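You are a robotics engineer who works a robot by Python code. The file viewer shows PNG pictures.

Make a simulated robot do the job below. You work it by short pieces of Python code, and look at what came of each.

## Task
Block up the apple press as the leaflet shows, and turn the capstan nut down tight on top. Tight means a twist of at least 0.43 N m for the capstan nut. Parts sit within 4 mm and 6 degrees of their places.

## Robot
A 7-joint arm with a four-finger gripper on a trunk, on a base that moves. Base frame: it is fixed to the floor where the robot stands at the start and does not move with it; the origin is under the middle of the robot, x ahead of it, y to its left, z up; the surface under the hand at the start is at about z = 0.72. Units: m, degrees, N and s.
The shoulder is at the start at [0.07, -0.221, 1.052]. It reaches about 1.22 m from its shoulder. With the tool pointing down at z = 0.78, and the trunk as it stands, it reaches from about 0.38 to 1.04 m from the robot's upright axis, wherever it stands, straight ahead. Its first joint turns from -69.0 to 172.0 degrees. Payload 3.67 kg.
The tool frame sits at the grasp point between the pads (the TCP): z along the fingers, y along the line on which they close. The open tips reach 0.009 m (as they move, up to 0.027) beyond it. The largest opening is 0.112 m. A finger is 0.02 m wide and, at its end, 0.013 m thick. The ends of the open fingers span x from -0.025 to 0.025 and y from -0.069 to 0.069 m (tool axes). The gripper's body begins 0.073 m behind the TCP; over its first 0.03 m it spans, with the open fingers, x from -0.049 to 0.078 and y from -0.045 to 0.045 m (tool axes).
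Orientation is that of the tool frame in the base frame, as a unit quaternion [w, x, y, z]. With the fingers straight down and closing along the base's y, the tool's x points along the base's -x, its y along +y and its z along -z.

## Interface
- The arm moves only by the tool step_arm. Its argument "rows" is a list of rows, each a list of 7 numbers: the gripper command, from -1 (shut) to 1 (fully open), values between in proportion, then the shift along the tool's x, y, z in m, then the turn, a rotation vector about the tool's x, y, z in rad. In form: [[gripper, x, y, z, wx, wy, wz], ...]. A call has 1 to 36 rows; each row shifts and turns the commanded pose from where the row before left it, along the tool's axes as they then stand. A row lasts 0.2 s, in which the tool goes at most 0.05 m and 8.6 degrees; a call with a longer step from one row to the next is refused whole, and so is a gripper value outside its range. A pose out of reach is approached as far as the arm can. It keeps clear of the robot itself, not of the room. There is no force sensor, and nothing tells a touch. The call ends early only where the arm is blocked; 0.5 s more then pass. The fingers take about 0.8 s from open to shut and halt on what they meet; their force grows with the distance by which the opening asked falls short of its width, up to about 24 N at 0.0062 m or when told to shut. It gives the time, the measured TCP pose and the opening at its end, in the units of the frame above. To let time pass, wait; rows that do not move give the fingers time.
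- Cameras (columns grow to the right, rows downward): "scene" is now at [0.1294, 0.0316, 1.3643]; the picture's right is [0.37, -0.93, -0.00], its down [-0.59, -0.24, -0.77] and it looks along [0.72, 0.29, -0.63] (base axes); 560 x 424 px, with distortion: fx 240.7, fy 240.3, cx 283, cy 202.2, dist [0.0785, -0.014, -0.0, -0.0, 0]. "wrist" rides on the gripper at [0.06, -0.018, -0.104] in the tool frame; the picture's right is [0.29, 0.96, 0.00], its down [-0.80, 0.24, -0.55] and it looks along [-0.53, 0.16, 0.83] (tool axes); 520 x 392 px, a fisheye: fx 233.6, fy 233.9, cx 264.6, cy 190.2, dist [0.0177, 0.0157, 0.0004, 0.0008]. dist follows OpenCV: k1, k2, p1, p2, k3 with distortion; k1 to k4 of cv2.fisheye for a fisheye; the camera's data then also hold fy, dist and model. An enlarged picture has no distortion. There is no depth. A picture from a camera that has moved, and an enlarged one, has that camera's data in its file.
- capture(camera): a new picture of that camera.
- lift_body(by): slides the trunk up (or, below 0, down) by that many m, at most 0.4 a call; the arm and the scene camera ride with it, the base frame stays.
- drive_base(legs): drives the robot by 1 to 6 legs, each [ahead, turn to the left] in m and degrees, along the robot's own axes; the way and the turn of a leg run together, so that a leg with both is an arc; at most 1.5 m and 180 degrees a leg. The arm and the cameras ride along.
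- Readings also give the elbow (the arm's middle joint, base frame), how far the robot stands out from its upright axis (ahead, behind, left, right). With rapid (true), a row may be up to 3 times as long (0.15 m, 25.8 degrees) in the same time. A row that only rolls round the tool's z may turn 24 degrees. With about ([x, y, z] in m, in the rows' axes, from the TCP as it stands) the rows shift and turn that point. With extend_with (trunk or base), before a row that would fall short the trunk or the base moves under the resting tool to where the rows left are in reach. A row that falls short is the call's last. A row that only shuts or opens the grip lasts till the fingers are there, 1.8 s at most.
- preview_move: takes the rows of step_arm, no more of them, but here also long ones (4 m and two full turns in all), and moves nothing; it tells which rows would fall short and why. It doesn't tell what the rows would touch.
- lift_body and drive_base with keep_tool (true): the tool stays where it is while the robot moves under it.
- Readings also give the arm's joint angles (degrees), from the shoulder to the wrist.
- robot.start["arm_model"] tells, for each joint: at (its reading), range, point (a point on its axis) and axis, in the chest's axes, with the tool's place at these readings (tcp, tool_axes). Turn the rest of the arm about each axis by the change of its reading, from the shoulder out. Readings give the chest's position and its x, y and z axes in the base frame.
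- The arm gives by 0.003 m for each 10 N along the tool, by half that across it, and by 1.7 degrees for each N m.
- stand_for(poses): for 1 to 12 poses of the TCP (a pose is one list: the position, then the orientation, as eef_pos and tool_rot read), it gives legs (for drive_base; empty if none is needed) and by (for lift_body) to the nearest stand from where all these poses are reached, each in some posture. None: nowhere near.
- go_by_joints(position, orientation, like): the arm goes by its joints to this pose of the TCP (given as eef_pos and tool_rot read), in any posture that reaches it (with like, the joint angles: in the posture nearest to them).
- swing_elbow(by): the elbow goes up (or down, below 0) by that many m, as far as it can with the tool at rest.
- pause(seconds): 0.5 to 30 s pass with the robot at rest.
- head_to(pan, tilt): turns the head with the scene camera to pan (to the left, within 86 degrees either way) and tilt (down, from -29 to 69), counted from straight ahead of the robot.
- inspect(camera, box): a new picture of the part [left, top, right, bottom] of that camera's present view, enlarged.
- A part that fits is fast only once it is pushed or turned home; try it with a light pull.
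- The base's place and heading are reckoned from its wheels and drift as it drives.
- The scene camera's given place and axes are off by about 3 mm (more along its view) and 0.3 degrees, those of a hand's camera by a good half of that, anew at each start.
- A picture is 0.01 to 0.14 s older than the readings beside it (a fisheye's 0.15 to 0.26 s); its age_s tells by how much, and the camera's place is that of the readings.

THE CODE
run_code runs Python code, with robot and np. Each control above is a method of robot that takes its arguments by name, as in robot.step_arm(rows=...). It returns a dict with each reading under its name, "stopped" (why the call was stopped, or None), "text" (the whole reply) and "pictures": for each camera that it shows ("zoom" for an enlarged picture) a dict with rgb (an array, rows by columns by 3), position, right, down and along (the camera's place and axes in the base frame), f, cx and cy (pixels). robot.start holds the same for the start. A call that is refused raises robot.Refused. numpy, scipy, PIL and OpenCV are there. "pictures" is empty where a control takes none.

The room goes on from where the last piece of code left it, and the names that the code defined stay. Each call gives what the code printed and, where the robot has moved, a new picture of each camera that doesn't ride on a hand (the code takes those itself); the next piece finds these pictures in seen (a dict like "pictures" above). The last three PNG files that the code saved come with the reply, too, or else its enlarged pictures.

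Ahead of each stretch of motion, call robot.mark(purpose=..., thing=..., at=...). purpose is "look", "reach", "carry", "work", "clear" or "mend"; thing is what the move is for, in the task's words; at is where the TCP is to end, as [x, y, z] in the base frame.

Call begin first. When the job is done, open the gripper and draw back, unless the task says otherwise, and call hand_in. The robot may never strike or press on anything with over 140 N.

Request:
begin()

```text
The code runs in /workdir/runs/start0.
time_s: 0.0
eef_pos: [0.6186, -0.1494, 1.1746]
tool_rot: [0.0, -0.001, 1.0, 0.001]
finger_gap: 0.1122
joint angles: [169.6, 12.8, 19.2, 107.5, -16.7, -67.5, 23.8]
elbow: [0.1978, -0.3278, 1.5439]
trunk travel left (down, up): [-0.5, 0.34]
robot x, y, heading: [-0.0006, -0.0017, 0.1]
stands out: [0.68, 0.28, 0.3, 0.405]
chest position: [0.0012, -0.0006, 1.0529]
chest axes: [[1.0, 0.0, -0.0001], [0.0, 1.0, 0.0003], [0.0001, -0.0003, 1.0]]
head pan, tilt: [22.0, 39.2]
at 0 s; pictures: scene
```

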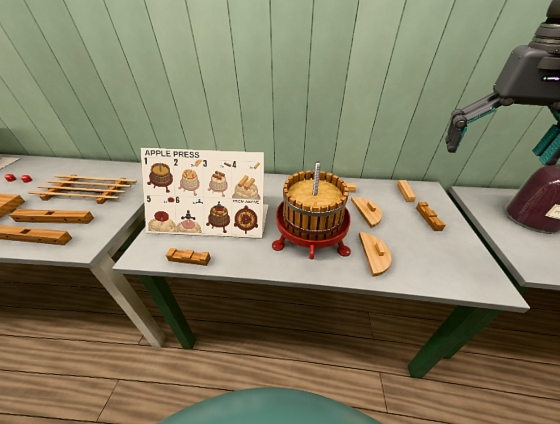

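```python
import numpy as np, cv2
from PIL import Image
print(robot.start.keys())
print(robot.start['text'])
print(robot.start['arm_model'])
def save(p,name):
    Image.fromarray(p['rgb']).save(name)
z=robot.inspect(camera='scene',box=[135,140,275,245])
print({k:v for k,v in z['pictures']['zoom'].items() if k!='rgb'}, z['pictures']['zoom']['rgb'].shape)
save(z['pictures']['zoom'],'leaf.png')
z2=robot.inspect(camera='scene',box=[265,150,455,290])
save(z2['pictures']['zoom'],'press.png')
```

```text
dict_keys(['stopped', 'text', 'time_s', 'eef_pos', 'tool_rot', 'finger_gap', 'joint angles', 'elbow', 'trunk travel left (down, up)', 'robot x, y, heading', 'stands out', 'chest position', 'chest axes', 'head pan, tilt', 'pictures', 'arm_model'])
time_s: 0.0
eef_pos: [0.6186, -0.1494, 1.1746]
tool_rot: [0.0, -0.001, 1.0, 0.001]
finger_gap: 0.1122
joint angles: [169.6, 12.8, 19.2, 107.5, -16.7, -67.5, 23.8]
elbow: [0.1978, -0.3278, 1.5439]
trunk travel left (down, up): [-0.5, 0.34]
robot x, y, heading: [-0.0006, -0.0017, 0.1]
stands out: [0.68, 0.28, 0.3, 0.405]
chest position: [0.0012, -0.0006, 1.0529]
chest axes: [[1.0, 0.0, -0.0001], [0.0, 1.0, 0.0003], [0.0001, -0.0003, 1.0]]
head pan, tilt: [22.0, 39.2]
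{'at': [169.6, 12.77, 19.25, 107.54, -16.66, -67.46, 23.83], 'range': [[-66.0, 170.0], [-23.0, 147.0], [-147.0, 147.0], [2.0, 144.0], [-164.0, 164.0], [-115.0, 115.0], [-172.0, 172.0]], 'point': [[0.0699, -0.1358, 0.0001], [0.0699, -0.2212, 0.0002], [0.0973, -0.2556, 0.1498], [0.1958, -0.3242, 0.4954], [0.3421, -0.2711, 0.4689], [0.6179, -0.1493, 0.3438], [0.6179, -0.1493, 0.2888]], 'axis': [[0.0, -1.0, 0.0003], [0.9836, -0.0001, -0.1805], [0.176, -0.2208, 0.9593], [-0.2866, 0.9208, 0.2645], [0.8449, 0.3731, -0.3833], [0.4041, -0.9147, 0.0003], [0.0002, -0.0003, -1.0]], 'slides': [False, False, False, False, False, False, False], 'tcp': [0.6179, -0.1494, 0.1223], 'tool_axes': [[-1.0, 0.0, -0.0002], [0.0, 1.0, -0.0003], [0.0002, -0.0003, -1.0]]}
{'position': array([0.1294, 0.0316, 1.3643]), 'right': array([ 3.742e-01, -9.273e-01, -3.000e-04]), 'down': array([-0.5868, -0.2365, -0.7744]), 'along': array([ 0.7181,  0.29  , -0.6326]), 'f': 965.4, 'cx': 585.1, 'cy': 248.5, 'age_s': 0.041} (420, 560, 3)
at 0 s; pictures: leaf.png, press.png
```

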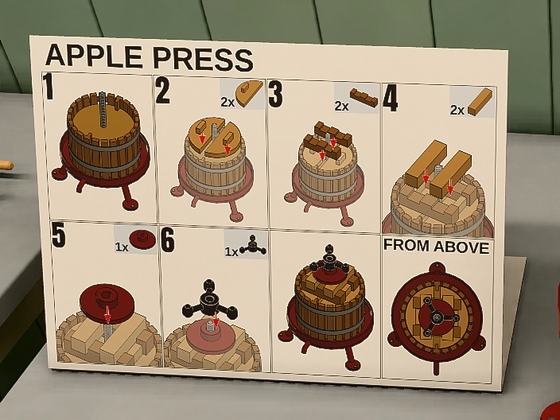

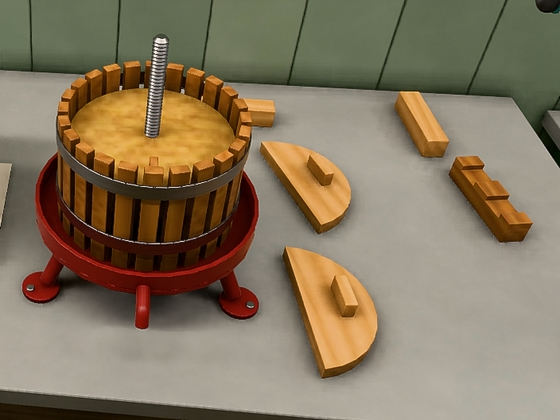

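```python
def zoom(box,name,cam='scene'):
    z=robot.inspect(camera=cam,box=list(box))['pictures']['zoom']
    if name: save(z,name)
    return z
a=zoom([170,155,235,203],'a.png')
b=zoom([205,155,270,203],'b.png')
c=zoom([200,192,265,240],'c.png')
```

```text
at 0 s; pictures: a.png, b.png, c.png
```

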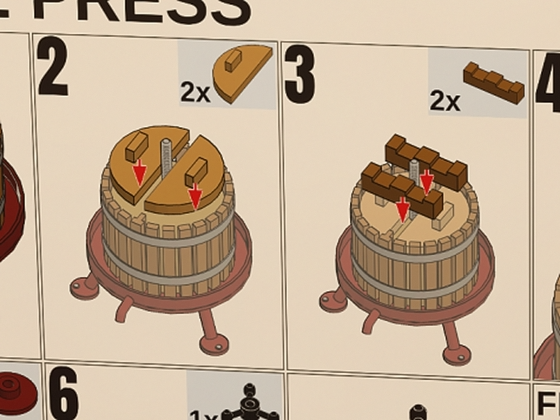

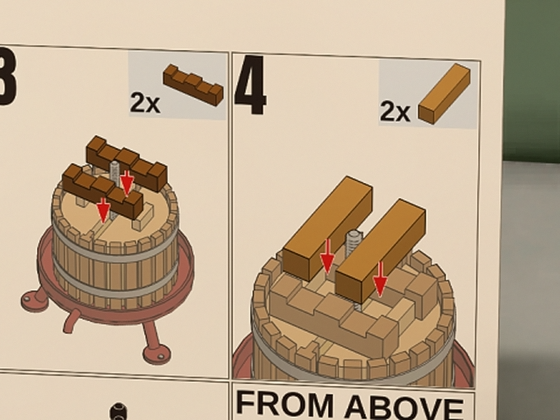

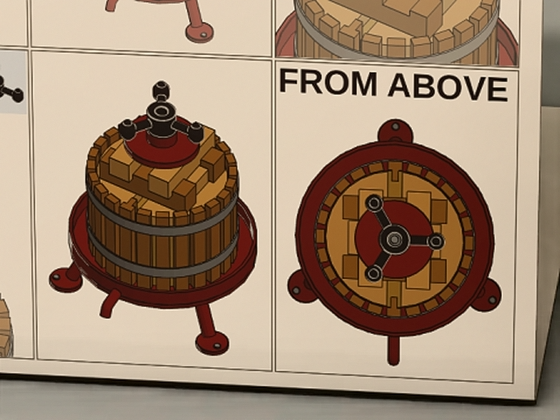

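```python
a=zoom([142,192,207,240],'a.png')
b=zoom([0,140,160,270],'b.png')
c=zoom([150,230,230,290],'c.png')
```

```text
at 0 s; pictures: a.png, b.png, c.png
```

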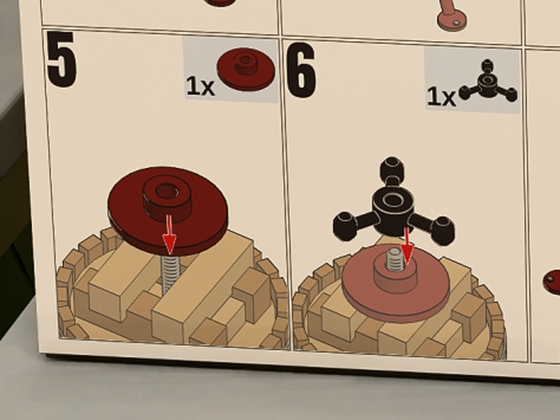

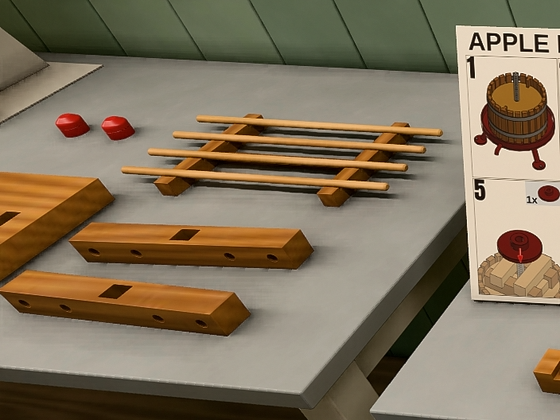

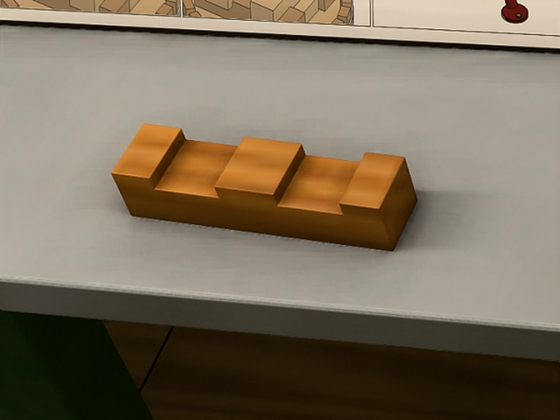

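```python
w=robot.capture(camera='wrist')
print(w['text'])
W0=w['pictures']['wrist']
print({k:v for k,v in W0.items() if k!='rgb'})
S0=robot.start['pictures']['scene']
print({k:v for k,v in S0.items() if k!='rgb'})
def big(p,name,s=2):
    Image.fromarray(p['rgb']).resize((p['rgb'].shape[1]*s,p['rgb'].shape[0]*s),Image.LANCZOS).save(name)
big(W0,'w.png'); big(S0,'s.png')
```

```text
taken
{'position': array([ 0.5594, -0.1681,  1.2776]), 'right': array([-2.889e-01,  9.573e-01, -6.000e-04]), 'down': array([0.7973, 0.241 , 0.5532]), 'along': array([ 0.5299,  0.1594, -0.833 ]), 'f': 233.6, 'cx': 264.6, 'cy': 190.2, 'fy': 233.9, 'dist': array([0.0177, 0.0157, 0.0004, 0.0008]), 'model': 'fisheye', 'age_s': 0.231}
{'position': array([0.1294, 0.0316, 1.3643]), 'right': array([ 3.742e-01, -9.273e-01, -3.000e-04]), 'down': array([-0.5868, -0.2365, -0.7744]), 'along': array([ 0.7181,  0.29  , -0.6326]), 'f': 240.7, 'cx': 283.0, 'cy': 202.2, 'fy': 240.3, 'dist': array([ 0.0785, -0.014 , -0.    , -0.    ,  0.    ]), 'model': 'radial', 'age_s': 0.041}
at 0 s; pictures: w.png, s.png
```

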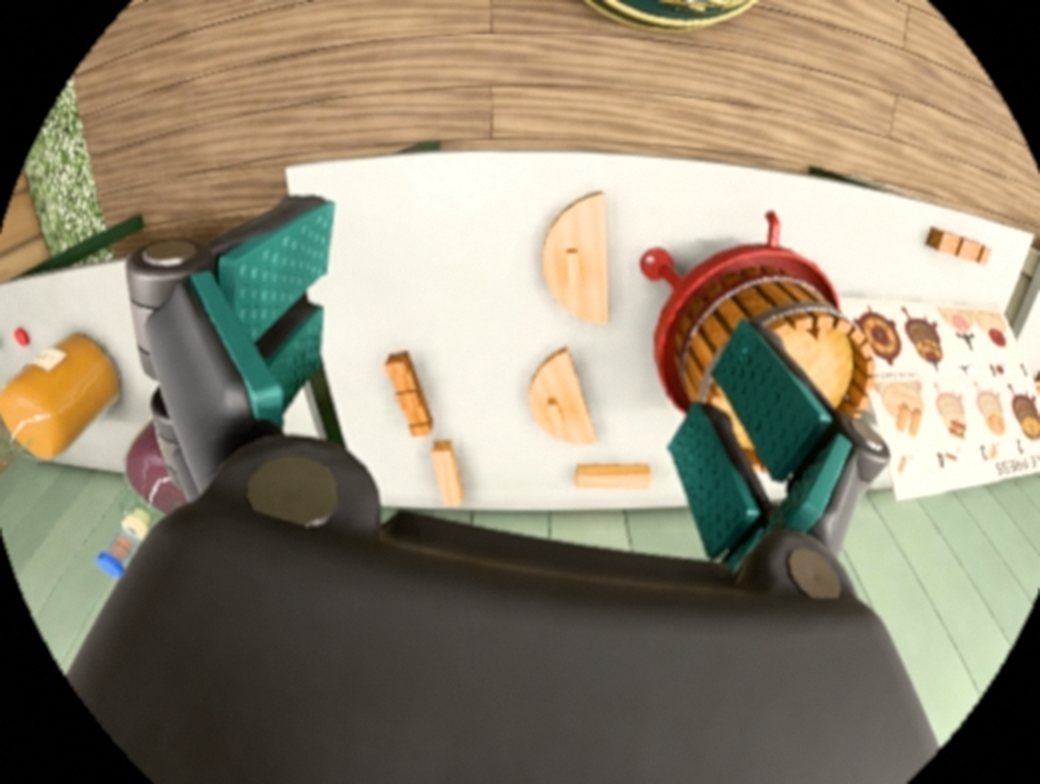

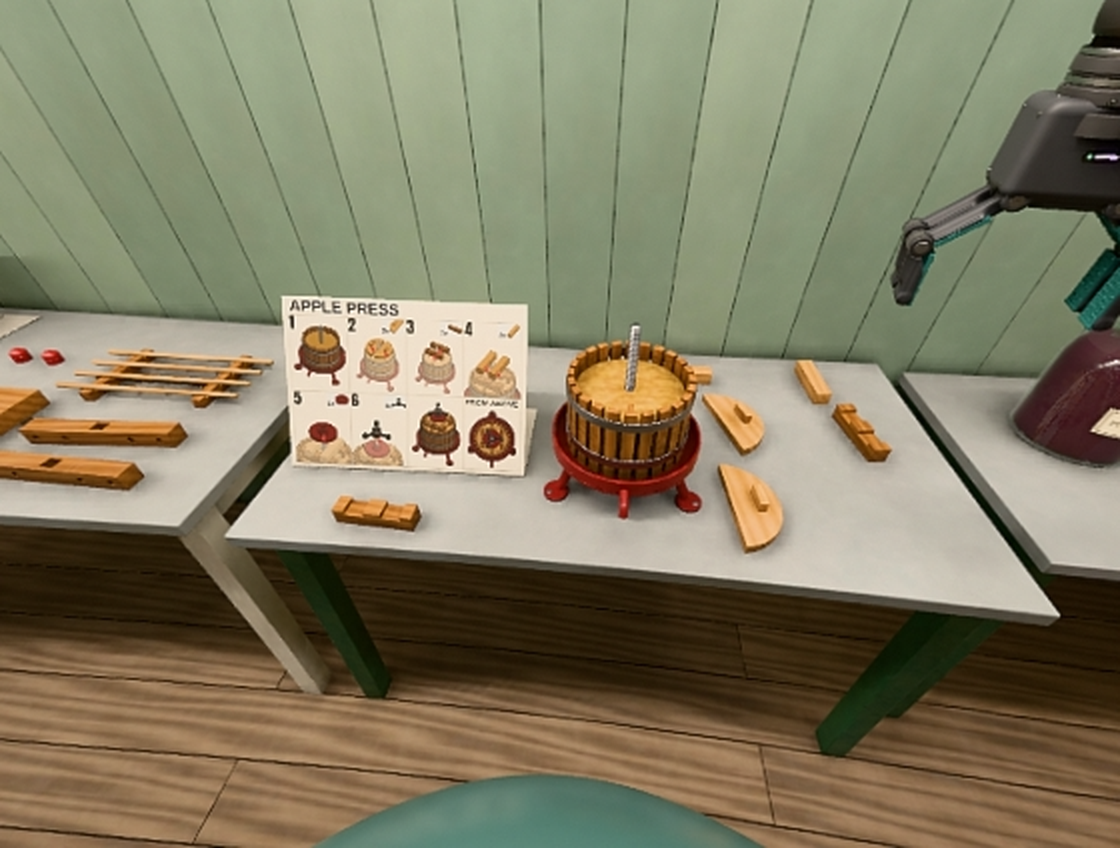

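```python
from scipy.spatial.transform import Rotation as Rot
def ray(p,u,v):
    fx=p['f']; fy=p.get('fy',fx)
    K=np.array([[fx,0,p['cx']],[0,fy,p['cy']],[0,0,1.]])
    m=p.get('model')
    pt=np.array([[[u,v]]],float)
    if m=='fisheye':
        xd=(u-p['cx'])/fx; yd=(v-p['cy'])/fy; td=np.hypot(xd,yd); t=td; k=p['dist']
        for _ in range(30):
            t=td/(1+k[0]*t**2+k[1]*t**4+k[2]*t**6+k[3]*t**8)
        d=np.array([xd/td*np.sin(t),yd/td*np.sin(t),np.cos(t)]) if td>1e-9 else np.array([0,0,1.])
    elif m=='radial':
        x,y=cv2.undistortPointsIter(pt,K,np.array(p['dist'],float),None,None,(3,100,1e-9))[0,0] if hasattr(cv2,'undistortPointsIter') else cv2.undistortPoints(pt,K,np.array(p['dist'],float))[0,0]
        d=np.array([x,y,1.])
    else:
        d=np.array([(u-p['cx'])/fx,(v-p['cy'])/fy,1.])
    D=d[0]*np.array(p['right'])+d[1]*np.array(p['down'])+d[2]*np.array(p['along'])
    return np.array(p['position'],float),D/np.linalg.norm(D)
def onz(p,u,v,z):
    o,d=ray(p,u,v); return o+d*(z-o[2])/d[2]
def proj(p,P):
    P=np.atleast_2d(np.array(P,float))-np.array(p['position'])
    c=np.stack([P@np.array(p['right']),P@np.array(p['down']),P@np.array(p['along'])],1)
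    fx=p['f']; fy=p.get('fy',fx); m=p.get('model')
    if m=='fisheye':
        r=np.hypot(c[:,0],c[:,1]); t=np.arctan2(r,c[:,2]); k=p['dist']
        td=t*(1+k[0]*t**2+k[1]*t**4+k[2]*t**6+k[3]*t**8)
        x=c[:,0]/r*td; y=c[:,1]/r*td
    else:
        x=c[:,0]/c[:,2]; y=c[:,1]/c[:,2]
        if m=='radial':
            k=p['dist']; r2=x*x+y*y; s=1+k[0]*r2+k[1]*r2**2+k[4]*r2**3
            x,y=x*s,y*s
    return np.stack([fx*x+p['cx'],fy*y+p['cy']],1)
def tri(*obs):
    A=np.zeros((3,3)); b=np.zeros(3); rs=[]
    for p,u,v in obs:
        o,d=ray(p,u,v); M=np.eye(3)-np.outer(d,d); A+=M; b+=M@o; rs.append((o,M))
    X=np.linalg.solve(A,b)
    return X,[round(float(np.linalg.norm(M@(X-o))),4) for o,M in rs]
np.set_printoptions(precision=4,suppress=True,linewidth=150)
for n,(u,v) in dict(tFL=(226,538),tFR=(1059,616),tBR=(877,364),leafL=(293,465),leafR=(525,476),footL=(556,491),footR=(688,502),nb1=(376,520),hb1=(750,510),hb2=(735,425),nb2=(860,440),pb=(813,385)).items():
    print(n,onz(S0,u/2,v/2,0.72))
print(tri((S0,1059/2,616/2),(W0,286/2,168/2)))
a=zoom([240,160,320,220],'a.png')
b=zoom([300,140,470,270],'b.png','wrist')
c=zoom([380,90,520,260],'c.png','wrist')
```

```text
tFL [0.3644 0.6896 0.72  ]
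tFR [ 0.6945 -0.4394  0.72  ]
tBR [ 1.2617 -0.277   0.72  ]
leafL [0.5176 0.7172 0.72  ]
leafR [0.6456 0.3191 0.72  ]
footL [0.6344 0.2543 0.72  ]
footR [0.6963 0.0391 0.72  ]
nb1 [0.4719 0.5009 0.72  ]
hb1 [ 0.7186 -0.0575  0.72  ]
hb2 [ 0.9264 -0.0096  0.72  ]
nb2 [ 0.9699 -0.2293  0.72  ]
pb [ 1.1243 -0.1476  0.72  ]
(array([ 0.6999, -0.445 ,  0.7138]), [0.0009, 0.0009])
at 0 s; pictures: a.png, b.png, c.png
```

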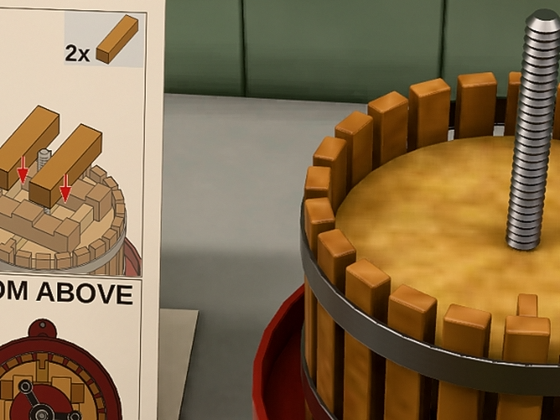

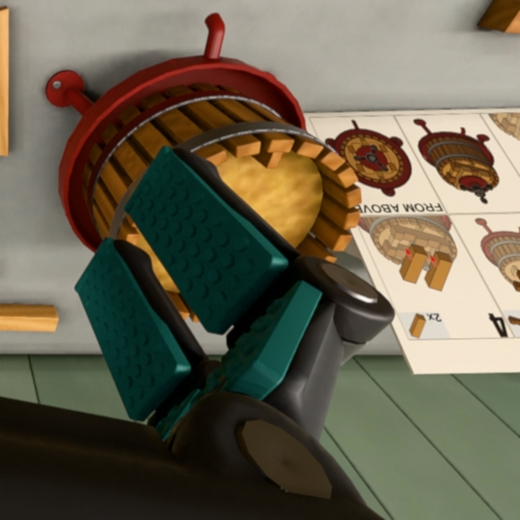

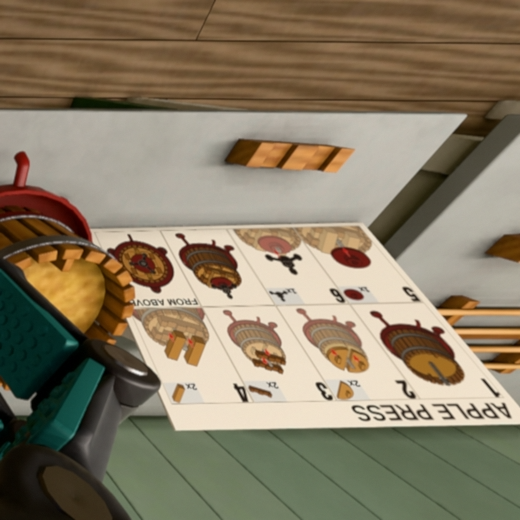

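```python
def zc(P,name=None,cam='scene',pic=None,half=47):
    # zoom centred on 3D point
    if pic is None: pic=robot.capture(camera=cam)['pictures'][cam]
    u,v=proj(pic,P)[0]
    H,Wd=pic['rgb'].shape[:2]
    hv=half*H/Wd
    u=min(max(u,half),Wd-half); v=min(max(v,hv),H-hv)
    z=zoom([int(round(u-half)),int(round(v-hv)),int(round(u+half)),int(round(v+hv))],None,cam)
    if name: big(z,name)
    return z
Zs_top=zoom([270,155,364,225],None); big(Zs_top,'a.png')
Zs_bot=zoom([265,200,359,270],None); big(Zs_bot,'b.png')
Zw_p=zoom([315,95,445,225],None,'wrist'); big(Zw_p,'c.png')
for z in (Zs_top,Zs_bot,Zw_p): print({k:v for k,v in z.items() if k!='rgb'},z['rgb'].shape)
```

```text
{'position': array([0.1294, 0.0316, 1.3643]), 'right': array([ 0.3742, -0.9273, -0.0003]), 'down': array([-0.5868, -0.2365, -0.7744]), 'along': array([ 0.7181,  0.29  , -0.6326]), 'f': 1443.8, 'cx': 77.9, 'cy': 282.8, 'age_s': 0.041} (420, 560, 3)
{'position': array([0.1294, 0.0316, 1.3643]), 'right': array([ 0.3742, -0.9273, -0.0003]), 'down': array([-0.5868, -0.2365, -0.7744]), 'along': array([ 0.7181,  0.29  , -0.6326]), 'f': 1442.5, 'cx': 107.9, 'cy': 14.3, 'age_s': 0.041} (420, 560, 3)
{'position': array([ 0.5594, -0.1681,  1.2776]), 'right': array([-0.2889,  0.9573, -0.0006]), 'down': array([0.7973, 0.241 , 0.5532]), 'along': array([ 0.5299,  0.1594, -0.833 ]), 'f': 653.6, 'cx': -144.2, 'cy': 374.4, 'age_s': 0.231} (520, 520, 3)
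at 0 s; pictures: a.png, b.png, c.png
```

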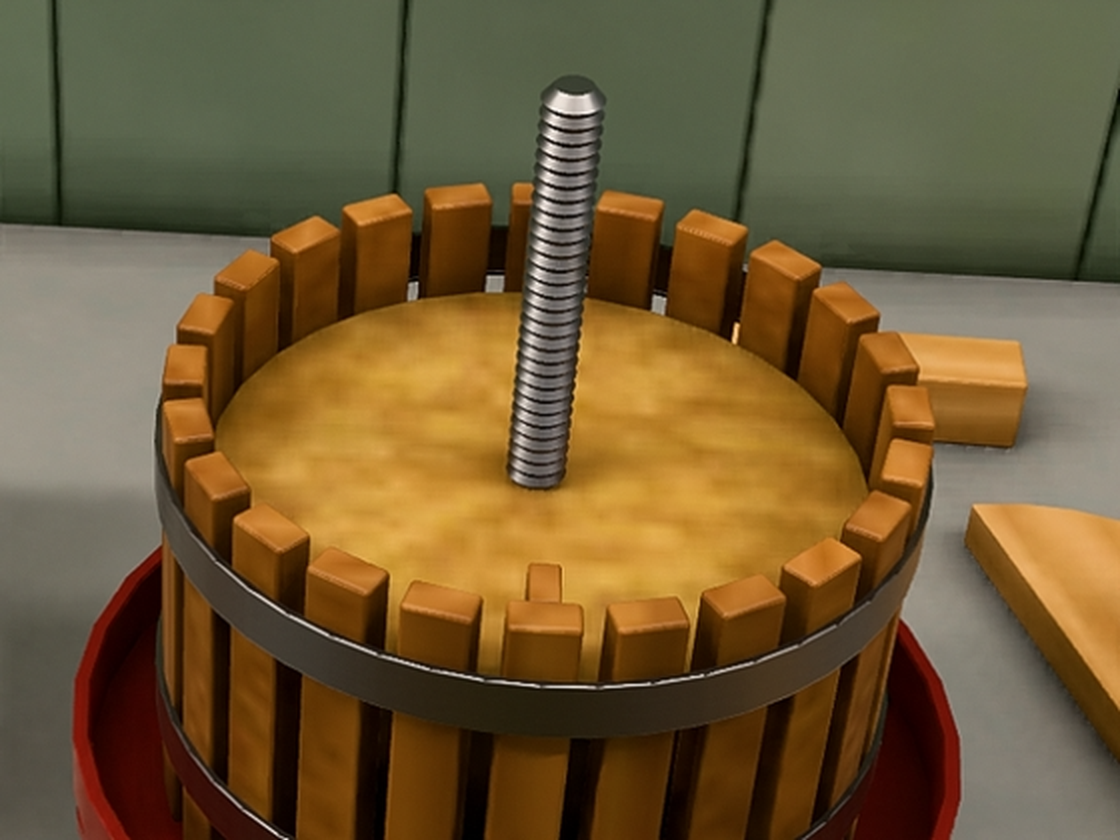

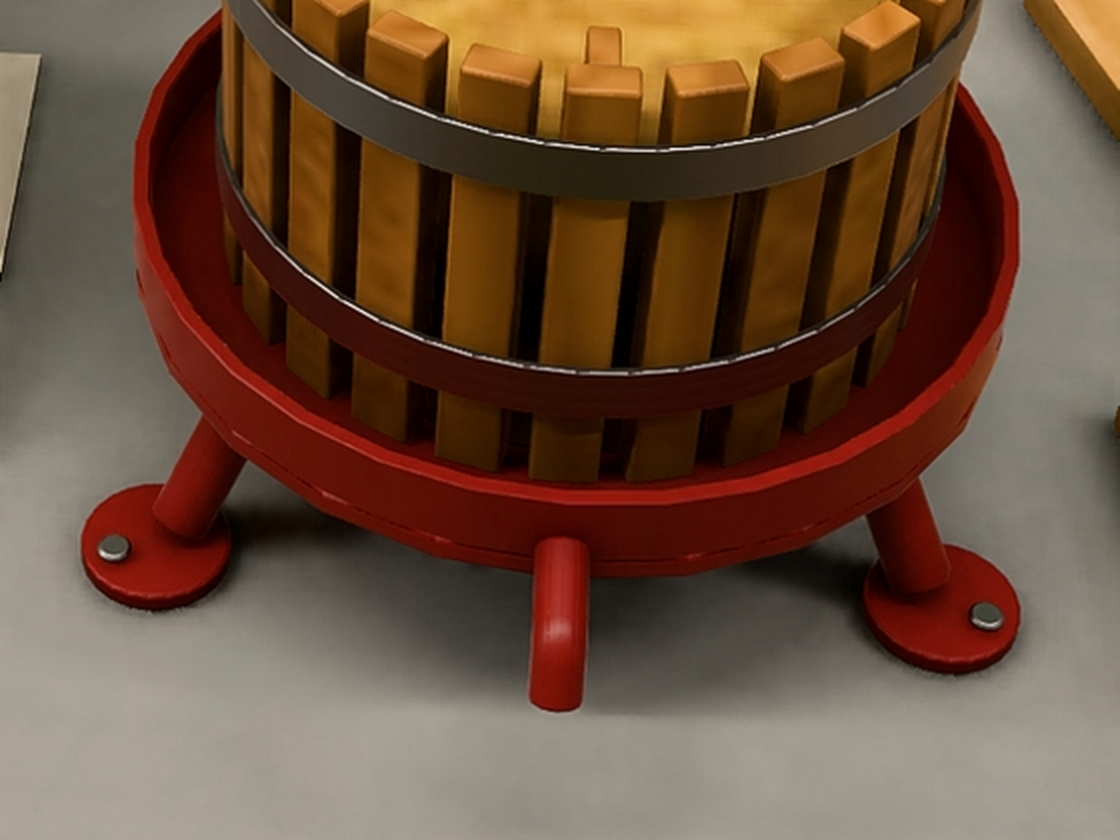

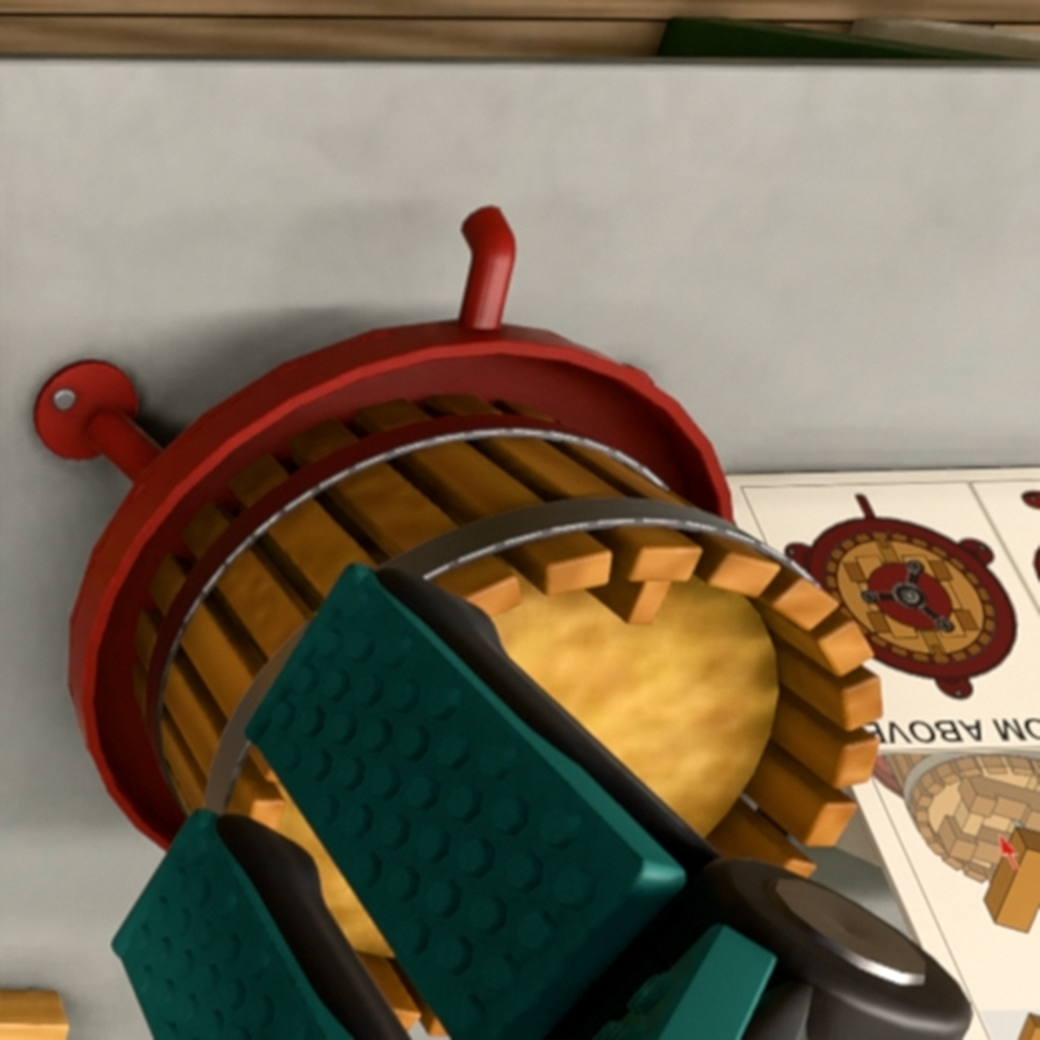

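```python
from scipy.optimize import least_squares
st={0:(545,612),1:(648,613),2:(744,597),3:(821,563),4:(879,515),5:(908,460),6:(910,405),7:(887,352),8:(845,303),9:(785,261),10:(711,227),11:(630,205),13:(456,196),14:(377,210),15:(305,235),16:(246,272),17:(205,315),18:(185,366),19:(188,420),20:(217,477),21:(270,528),22:(347,572),23:(440,600)}
sw={0:(664,562),1:(578,573),23:(745,572),22:(805,603),21:(850,647),20:(862,700),19:(857,758),18:(830,820)}
def stv(x,i):
    a=x[4]+np.pi+i*np.pi/12
    return [x[0]+x[3]*np.cos(a),x[1]+x[3]*np.sin(a),x[2]]
def res(x):
    r=[]
    for i,uv in st.items(): r+=list(proj(Zs_top,stv(x,i))[0]*2-uv)
    for i,uv in sw.items(): r+=list(proj(Zw_p,stv(x,i))[0]*2-uv)
    return r
o=least_squares(res,[0.73,0.16,0.9,0.09,0.28]); print(o.x,np.degrees(o.x[4]),np.abs(o.fun).max(),np.std(o.fun))
C=o.x[:2].copy()
def onaxis(p,u,v,C):
    o_,d=ray(p,u,v); t=((C-o_[:2])@d[:2])/(d[:2]@d[:2]); return o_+t*d
print('screw top',onaxis(Zs_top,573/2,84/2,C),'screw base',onaxis(Zs_top,536/2,471/2,C))
print('bolt R',tri((Zs_bot,987/2,614/2),(Zw_p,65/2,399/2)))
print('rib',tri((Zs_top,545/2,565/2),(Zw_p,642/2,622/2)))
Zs_h1=zc([0.72,-0.055,0.73],'a.png',pic=S0)
Zw_h1=zc([0.72,-0.055,0.73],'b.png','wrist',pic=W0,half=56)
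```

```text
[0.7228 0.1647 0.9341 0.0919 0.2791] 15.991161388132914 10.747431180129638 2.709007708975699
screw top [0.7227 0.1649 1.0209] screw base [0.7229 0.1641 0.9061]
bolt R (array([0.6917, 0.028 , 0.7303]), [0.0013, 0.0013])
rib (array([0.6536, 0.1452, 0.935 ]), [0.002, 0.002])
at 0 s; pictures: a.png, b.png
```

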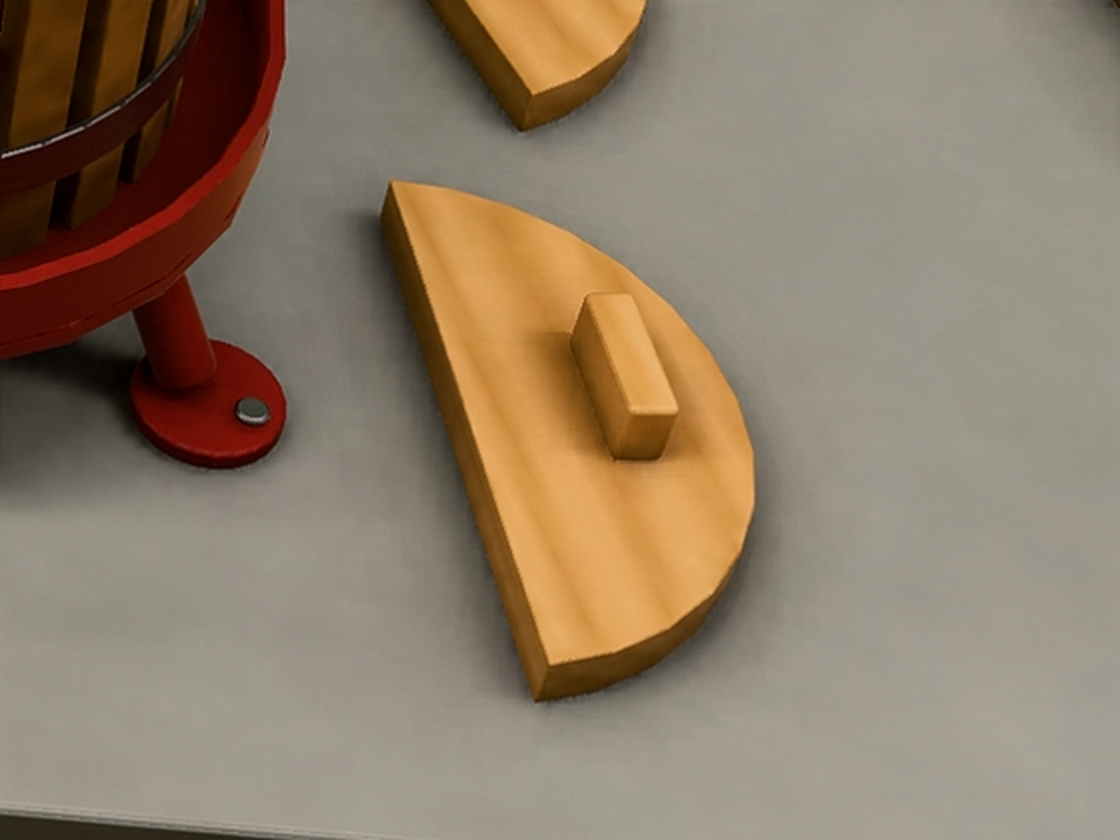

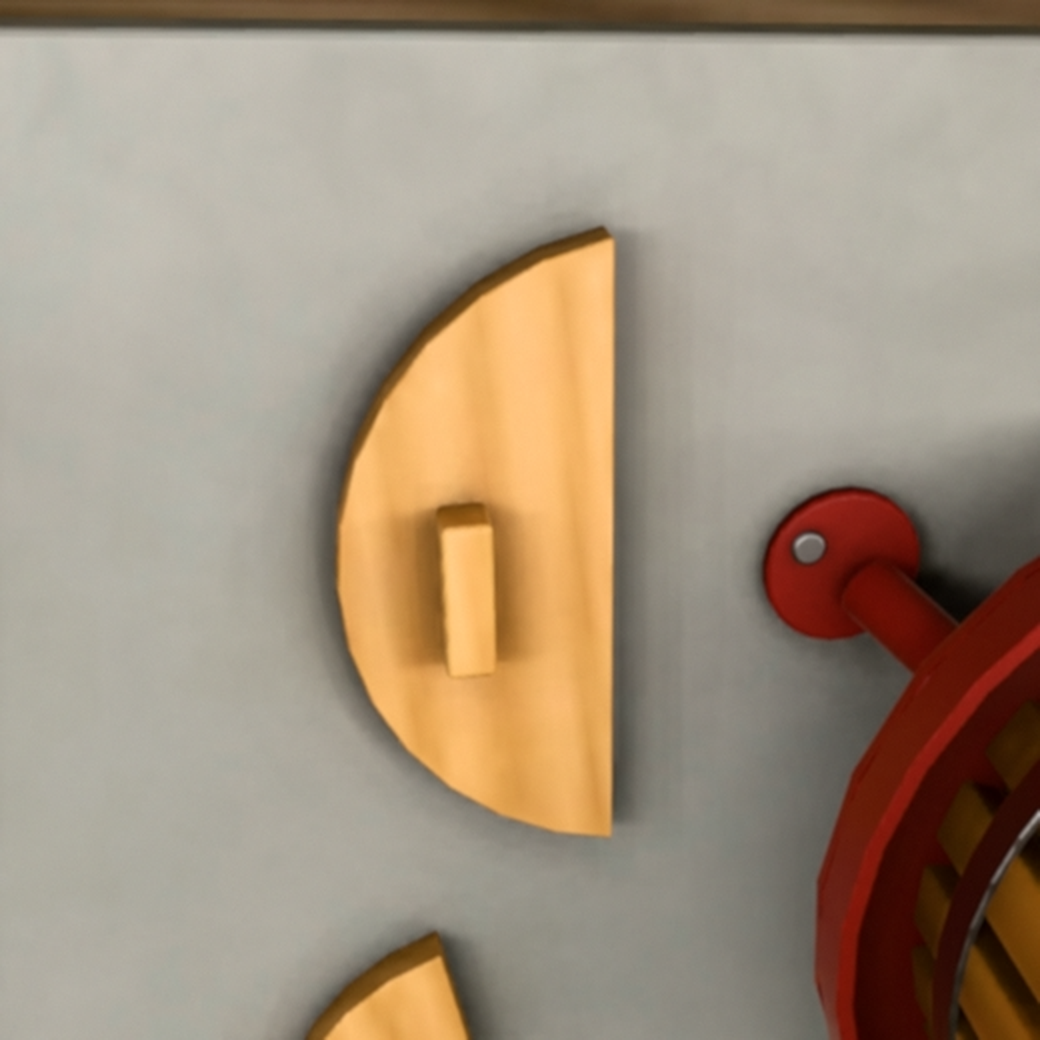

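```python
def T2(*obs):
    return tri(*[(p,u/2,v/2) for p,u,v in obs])
h1={}
for n,a,b in [('near',(549,665),(614,238)),('far',(392,181),(611,836)),('nearbot',(537,702),(604,226)),('cNL',(629,414),(491,525)),('cNR',(678,413),(441,529)),('cFL',(587,294),(494,673)),('cFR',(632,293),(449,676)),('cNLb',(615,458),(484,503))]:
    X,e=T2((Zs_h1,*a),(Zw_h1,*b)); h1[n]=X; print(n,X,e)
Zs_h2=zc([0.91,-0.01,0.73],'a.png',pic=S0)
Zw_h2=zc([0.95,0.0,0.73],'b.png','wrist',pic=W0,half=56)
```

```text
near [ 0.631  -0.0571  0.7368] [0.0011, 0.0011]
far [0.7885 0.0055 0.7378] [0.002, 0.002]
nearbot [ 0.6311 -0.0576  0.7209] [0.0012, 0.0012]
cNL [ 0.7045 -0.0656  0.7564] [0.0013, 0.0013]
cNR [ 0.7095 -0.0778  0.7566] [0.0011, 0.0011]
cFL [ 0.7429 -0.0507  0.7579] [0.0014, 0.0014]
cFR [ 0.7473 -0.0623  0.7585] [0.0012, 0.0012]
cNLb [ 0.7042 -0.0661  0.7387] [0.0014, 0.0014]
at 0 s; pictures: a.png, b.png
```

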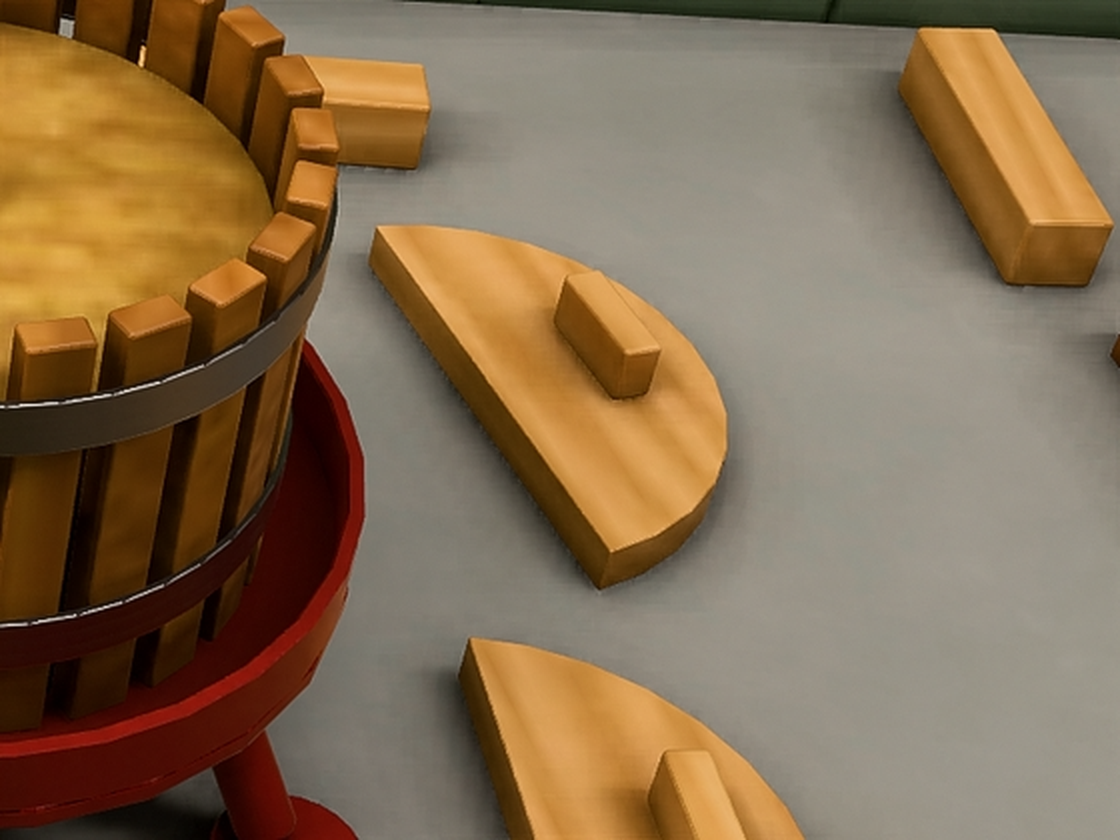

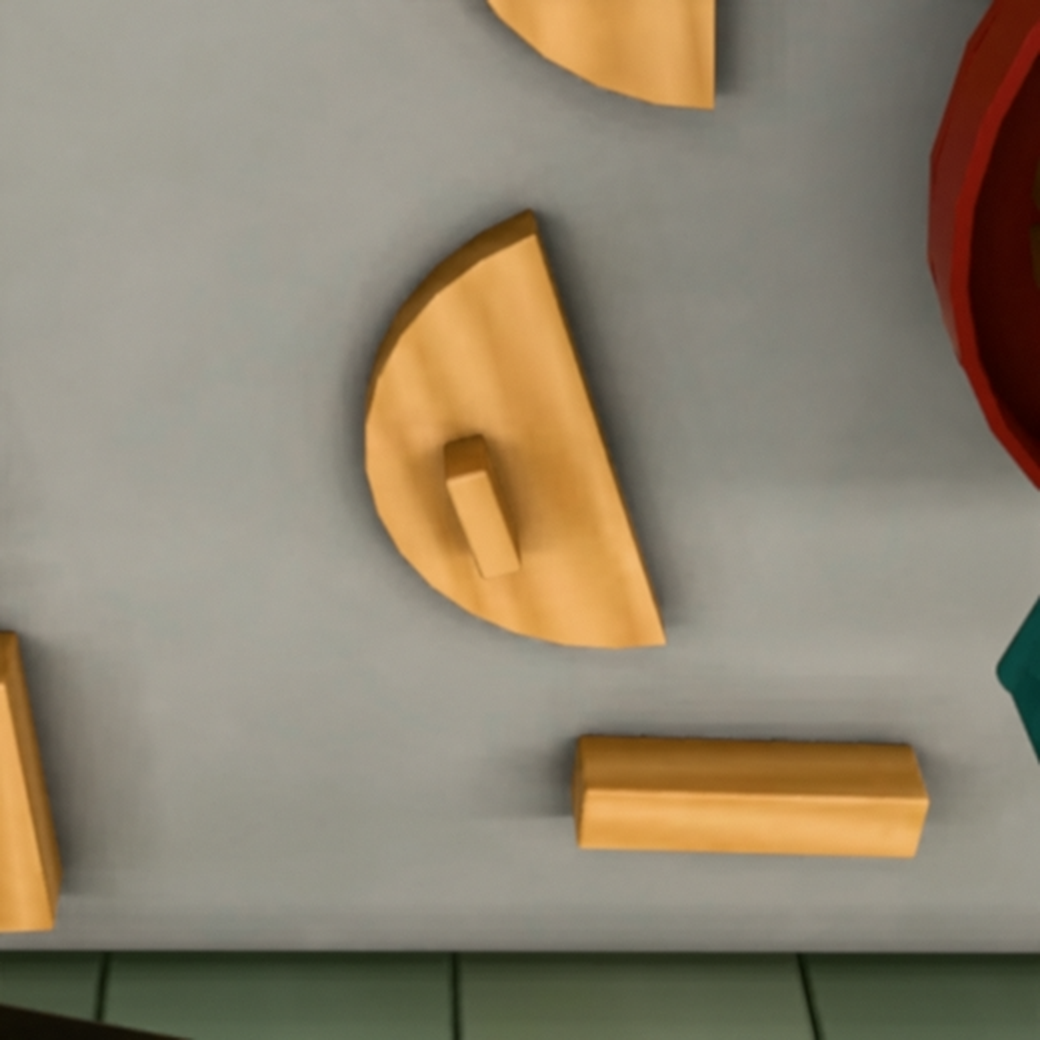

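```python
h2={}
for n,a,b in [('near',(611,552),(537,232)),('far',(377,226),(666,643)),('nearbot',(601,589),(530,209)),('cNL',(626,355),(486,472)),('cNR',(661,347),(447,481)),('cFL',(567,276),(519,569)),('cFR',(599,270),(483,578)),('cNLb',(615,399),(481,434))]:
    X,e=T2((Zs_h2,*a),(Zw_h2,*b)); h2[n]=X; print(n,X,e)
p1={}
for n,a,b in [('NRt',(431,108),(585,790)),('FRt',(424,64),(579,848)),('NRb',(416,168),(580,736))]:
    X,e=T2((Zs_h2,*a),(Zw_h2,*b)); p1[n]=X; print(n,X,e)
print(onz(Zw_h2,929/2,800/2,0.748),onz(Zw_h2,915/2,857/2,0.748))
Zs_r=zc([1.02,-0.19,0.73],'a.png',pic=S0)
Zw_r=zc([1.0,-0.19,0.73],'b.png','wrist',pic=W0,half=60)
```

```text
near [ 0.8418 -0.0297  0.7382] [0.0018, 0.0018]
far [0.9812 0.0662 0.7388] [0.0023, 0.0023]
nearbot [ 0.8439 -0.0302  0.7205] [0.0021, 0.0021]
cNL [ 0.917  -0.0217  0.7575] [0.0025, 0.0025]
cNR [ 0.9235 -0.0321  0.7586] [0.002, 0.002]
cFL [0.9502 0.0009 0.7586] [0.0021, 0.0021]
cFR [ 0.9572 -0.0088  0.7587] [0.0019, 0.0019]
cNLb [ 0.9162 -0.0226  0.739 ] [0.0022, 0.0022]
NRt [1.0445 0.059  0.7501] [0.0022, 0.0022]
FRt [1.0706 0.066  0.7516] [0.0025, 0.0025]
NRb [1.0445 0.0596 0.7225] [0.0024, 0.0024]
[1.0179 0.181  0.748 ] [1.0458 0.1887 0.748 ]
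at 0 s; pictures: a.png, b.png
```

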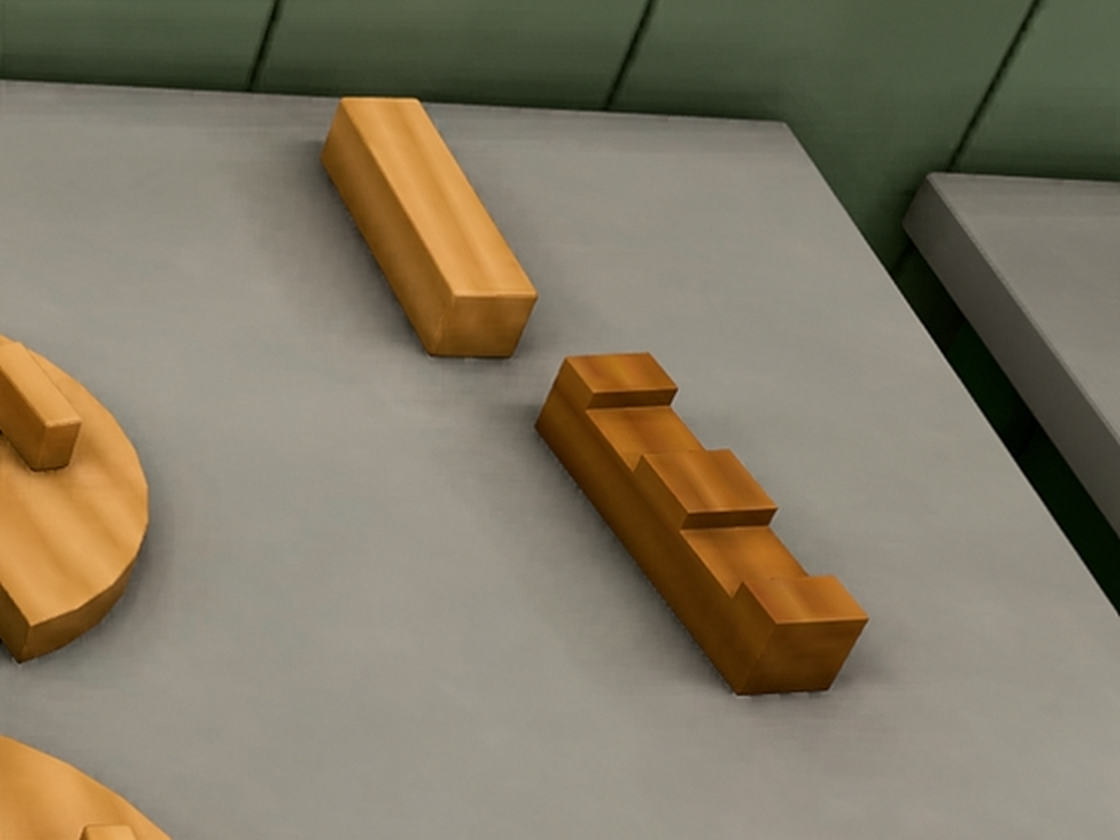

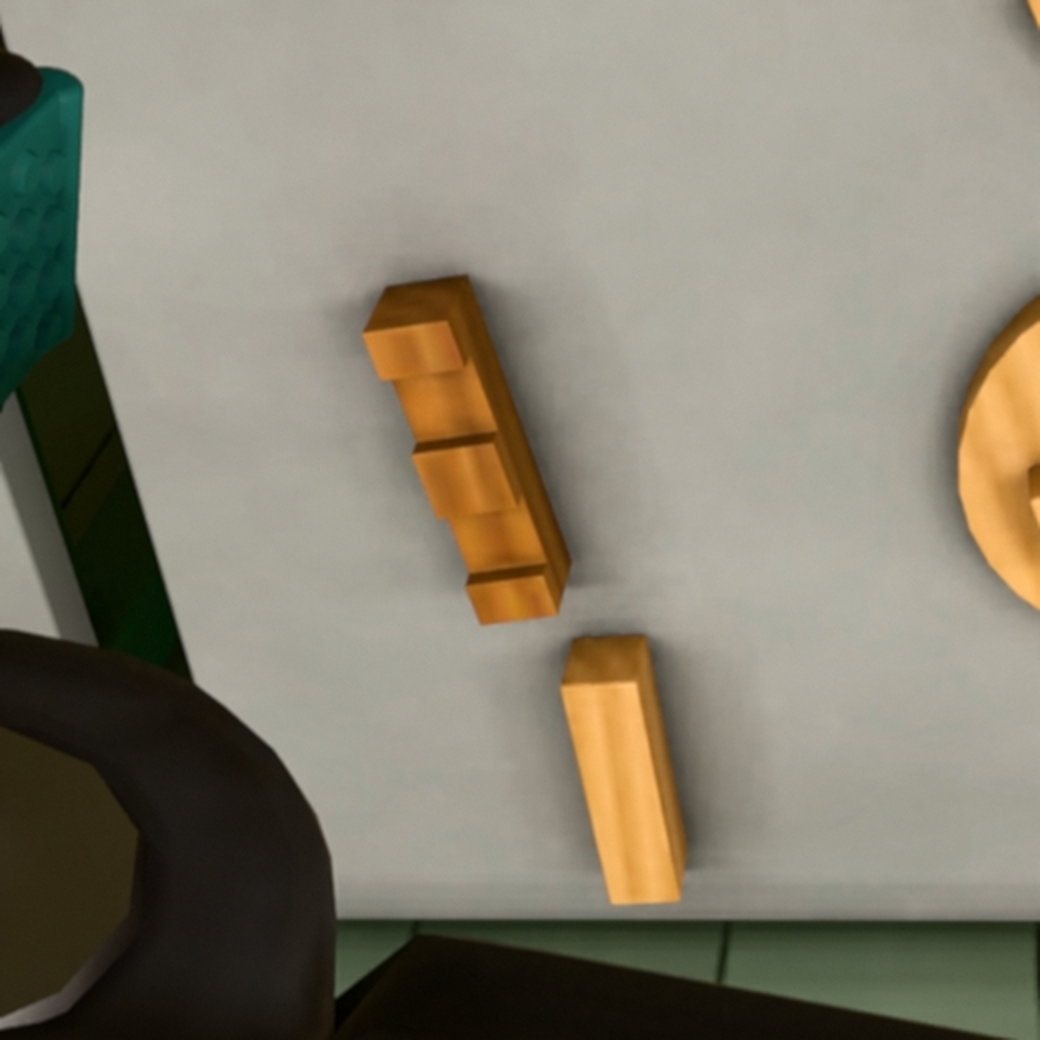

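```python
n2={}
for n,a,b in [('NL',(776,624),(449,320)),('NR',(869,620),(362,333)),('FL',(566,357),(556,614)),('FR',(650,352),(481,625)),('NLb',(737,695),(468,274)),('midNL',(688,514),(494,441)),('midNR',(778,510),(412,453)),('endNL',(592,393),(545,574)),('notchb',(681,530),(497,431))]:
    X,e=T2((Zs_r,*a),(Zw_r,*b)); n2[n]=X; print(n,X,e)
p2={}
for n,a,b in [('NL',(455,296),(636,681)),('NR',(538,295),(561,684)),('FL',(342,98),(680,902)),('FR',(418,98),(611,904)),('NLb',(430,356),(646,634))]:
    X,e=T2((Zs_r,*a),(Zw_r,*b)); p2[n]=X; print(n,X,e)
ZL=zoom([222,196,272,240],None); big(ZL,'a.png',3); print(ZL['rgb'].shape)
ZL2=zoom([170,155,240,203],None); big(ZL2,'b.png',3)
```

```text
NL [ 0.9168 -0.2391  0.747 ] [0.002, 0.002]
NR [ 0.9321 -0.2667  0.7447] [0.0018, 0.0018]
FL [ 1.0325 -0.1823  0.7477] [0.0022, 0.0022]
FR [ 1.0451 -0.2084  0.7485] [0.0024, 0.0024]
NLb [ 0.9175 -0.2395  0.7154] [0.0019, 0.0019]
midNL [ 0.9616 -0.2168  0.747 ] [0.002, 0.002]
midNR [ 0.9758 -0.2439  0.746 ] [0.0021, 0.0021]
endNL [ 1.014  -0.1896  0.7484] [0.0023, 0.0023]
notchb [ 0.9625 -0.2173  0.7395] [0.0022, 0.0022]
NL [ 1.0576 -0.1475  0.7462] [0.0027, 0.0027]
NR [ 1.0672 -0.1744  0.747 ] [0.0022, 0.0022]
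FL [ 1.1698 -0.1058  0.7495] [0.0033, 0.0033]
FR [ 1.18   -0.1329  0.7494] [0.0029, 0.0029]
NLb [ 1.0578 -0.1474  0.7189] [0.0026, 0.0026]
(420, 560, 3)
at 0 s; pictures: a.png, b.png
```

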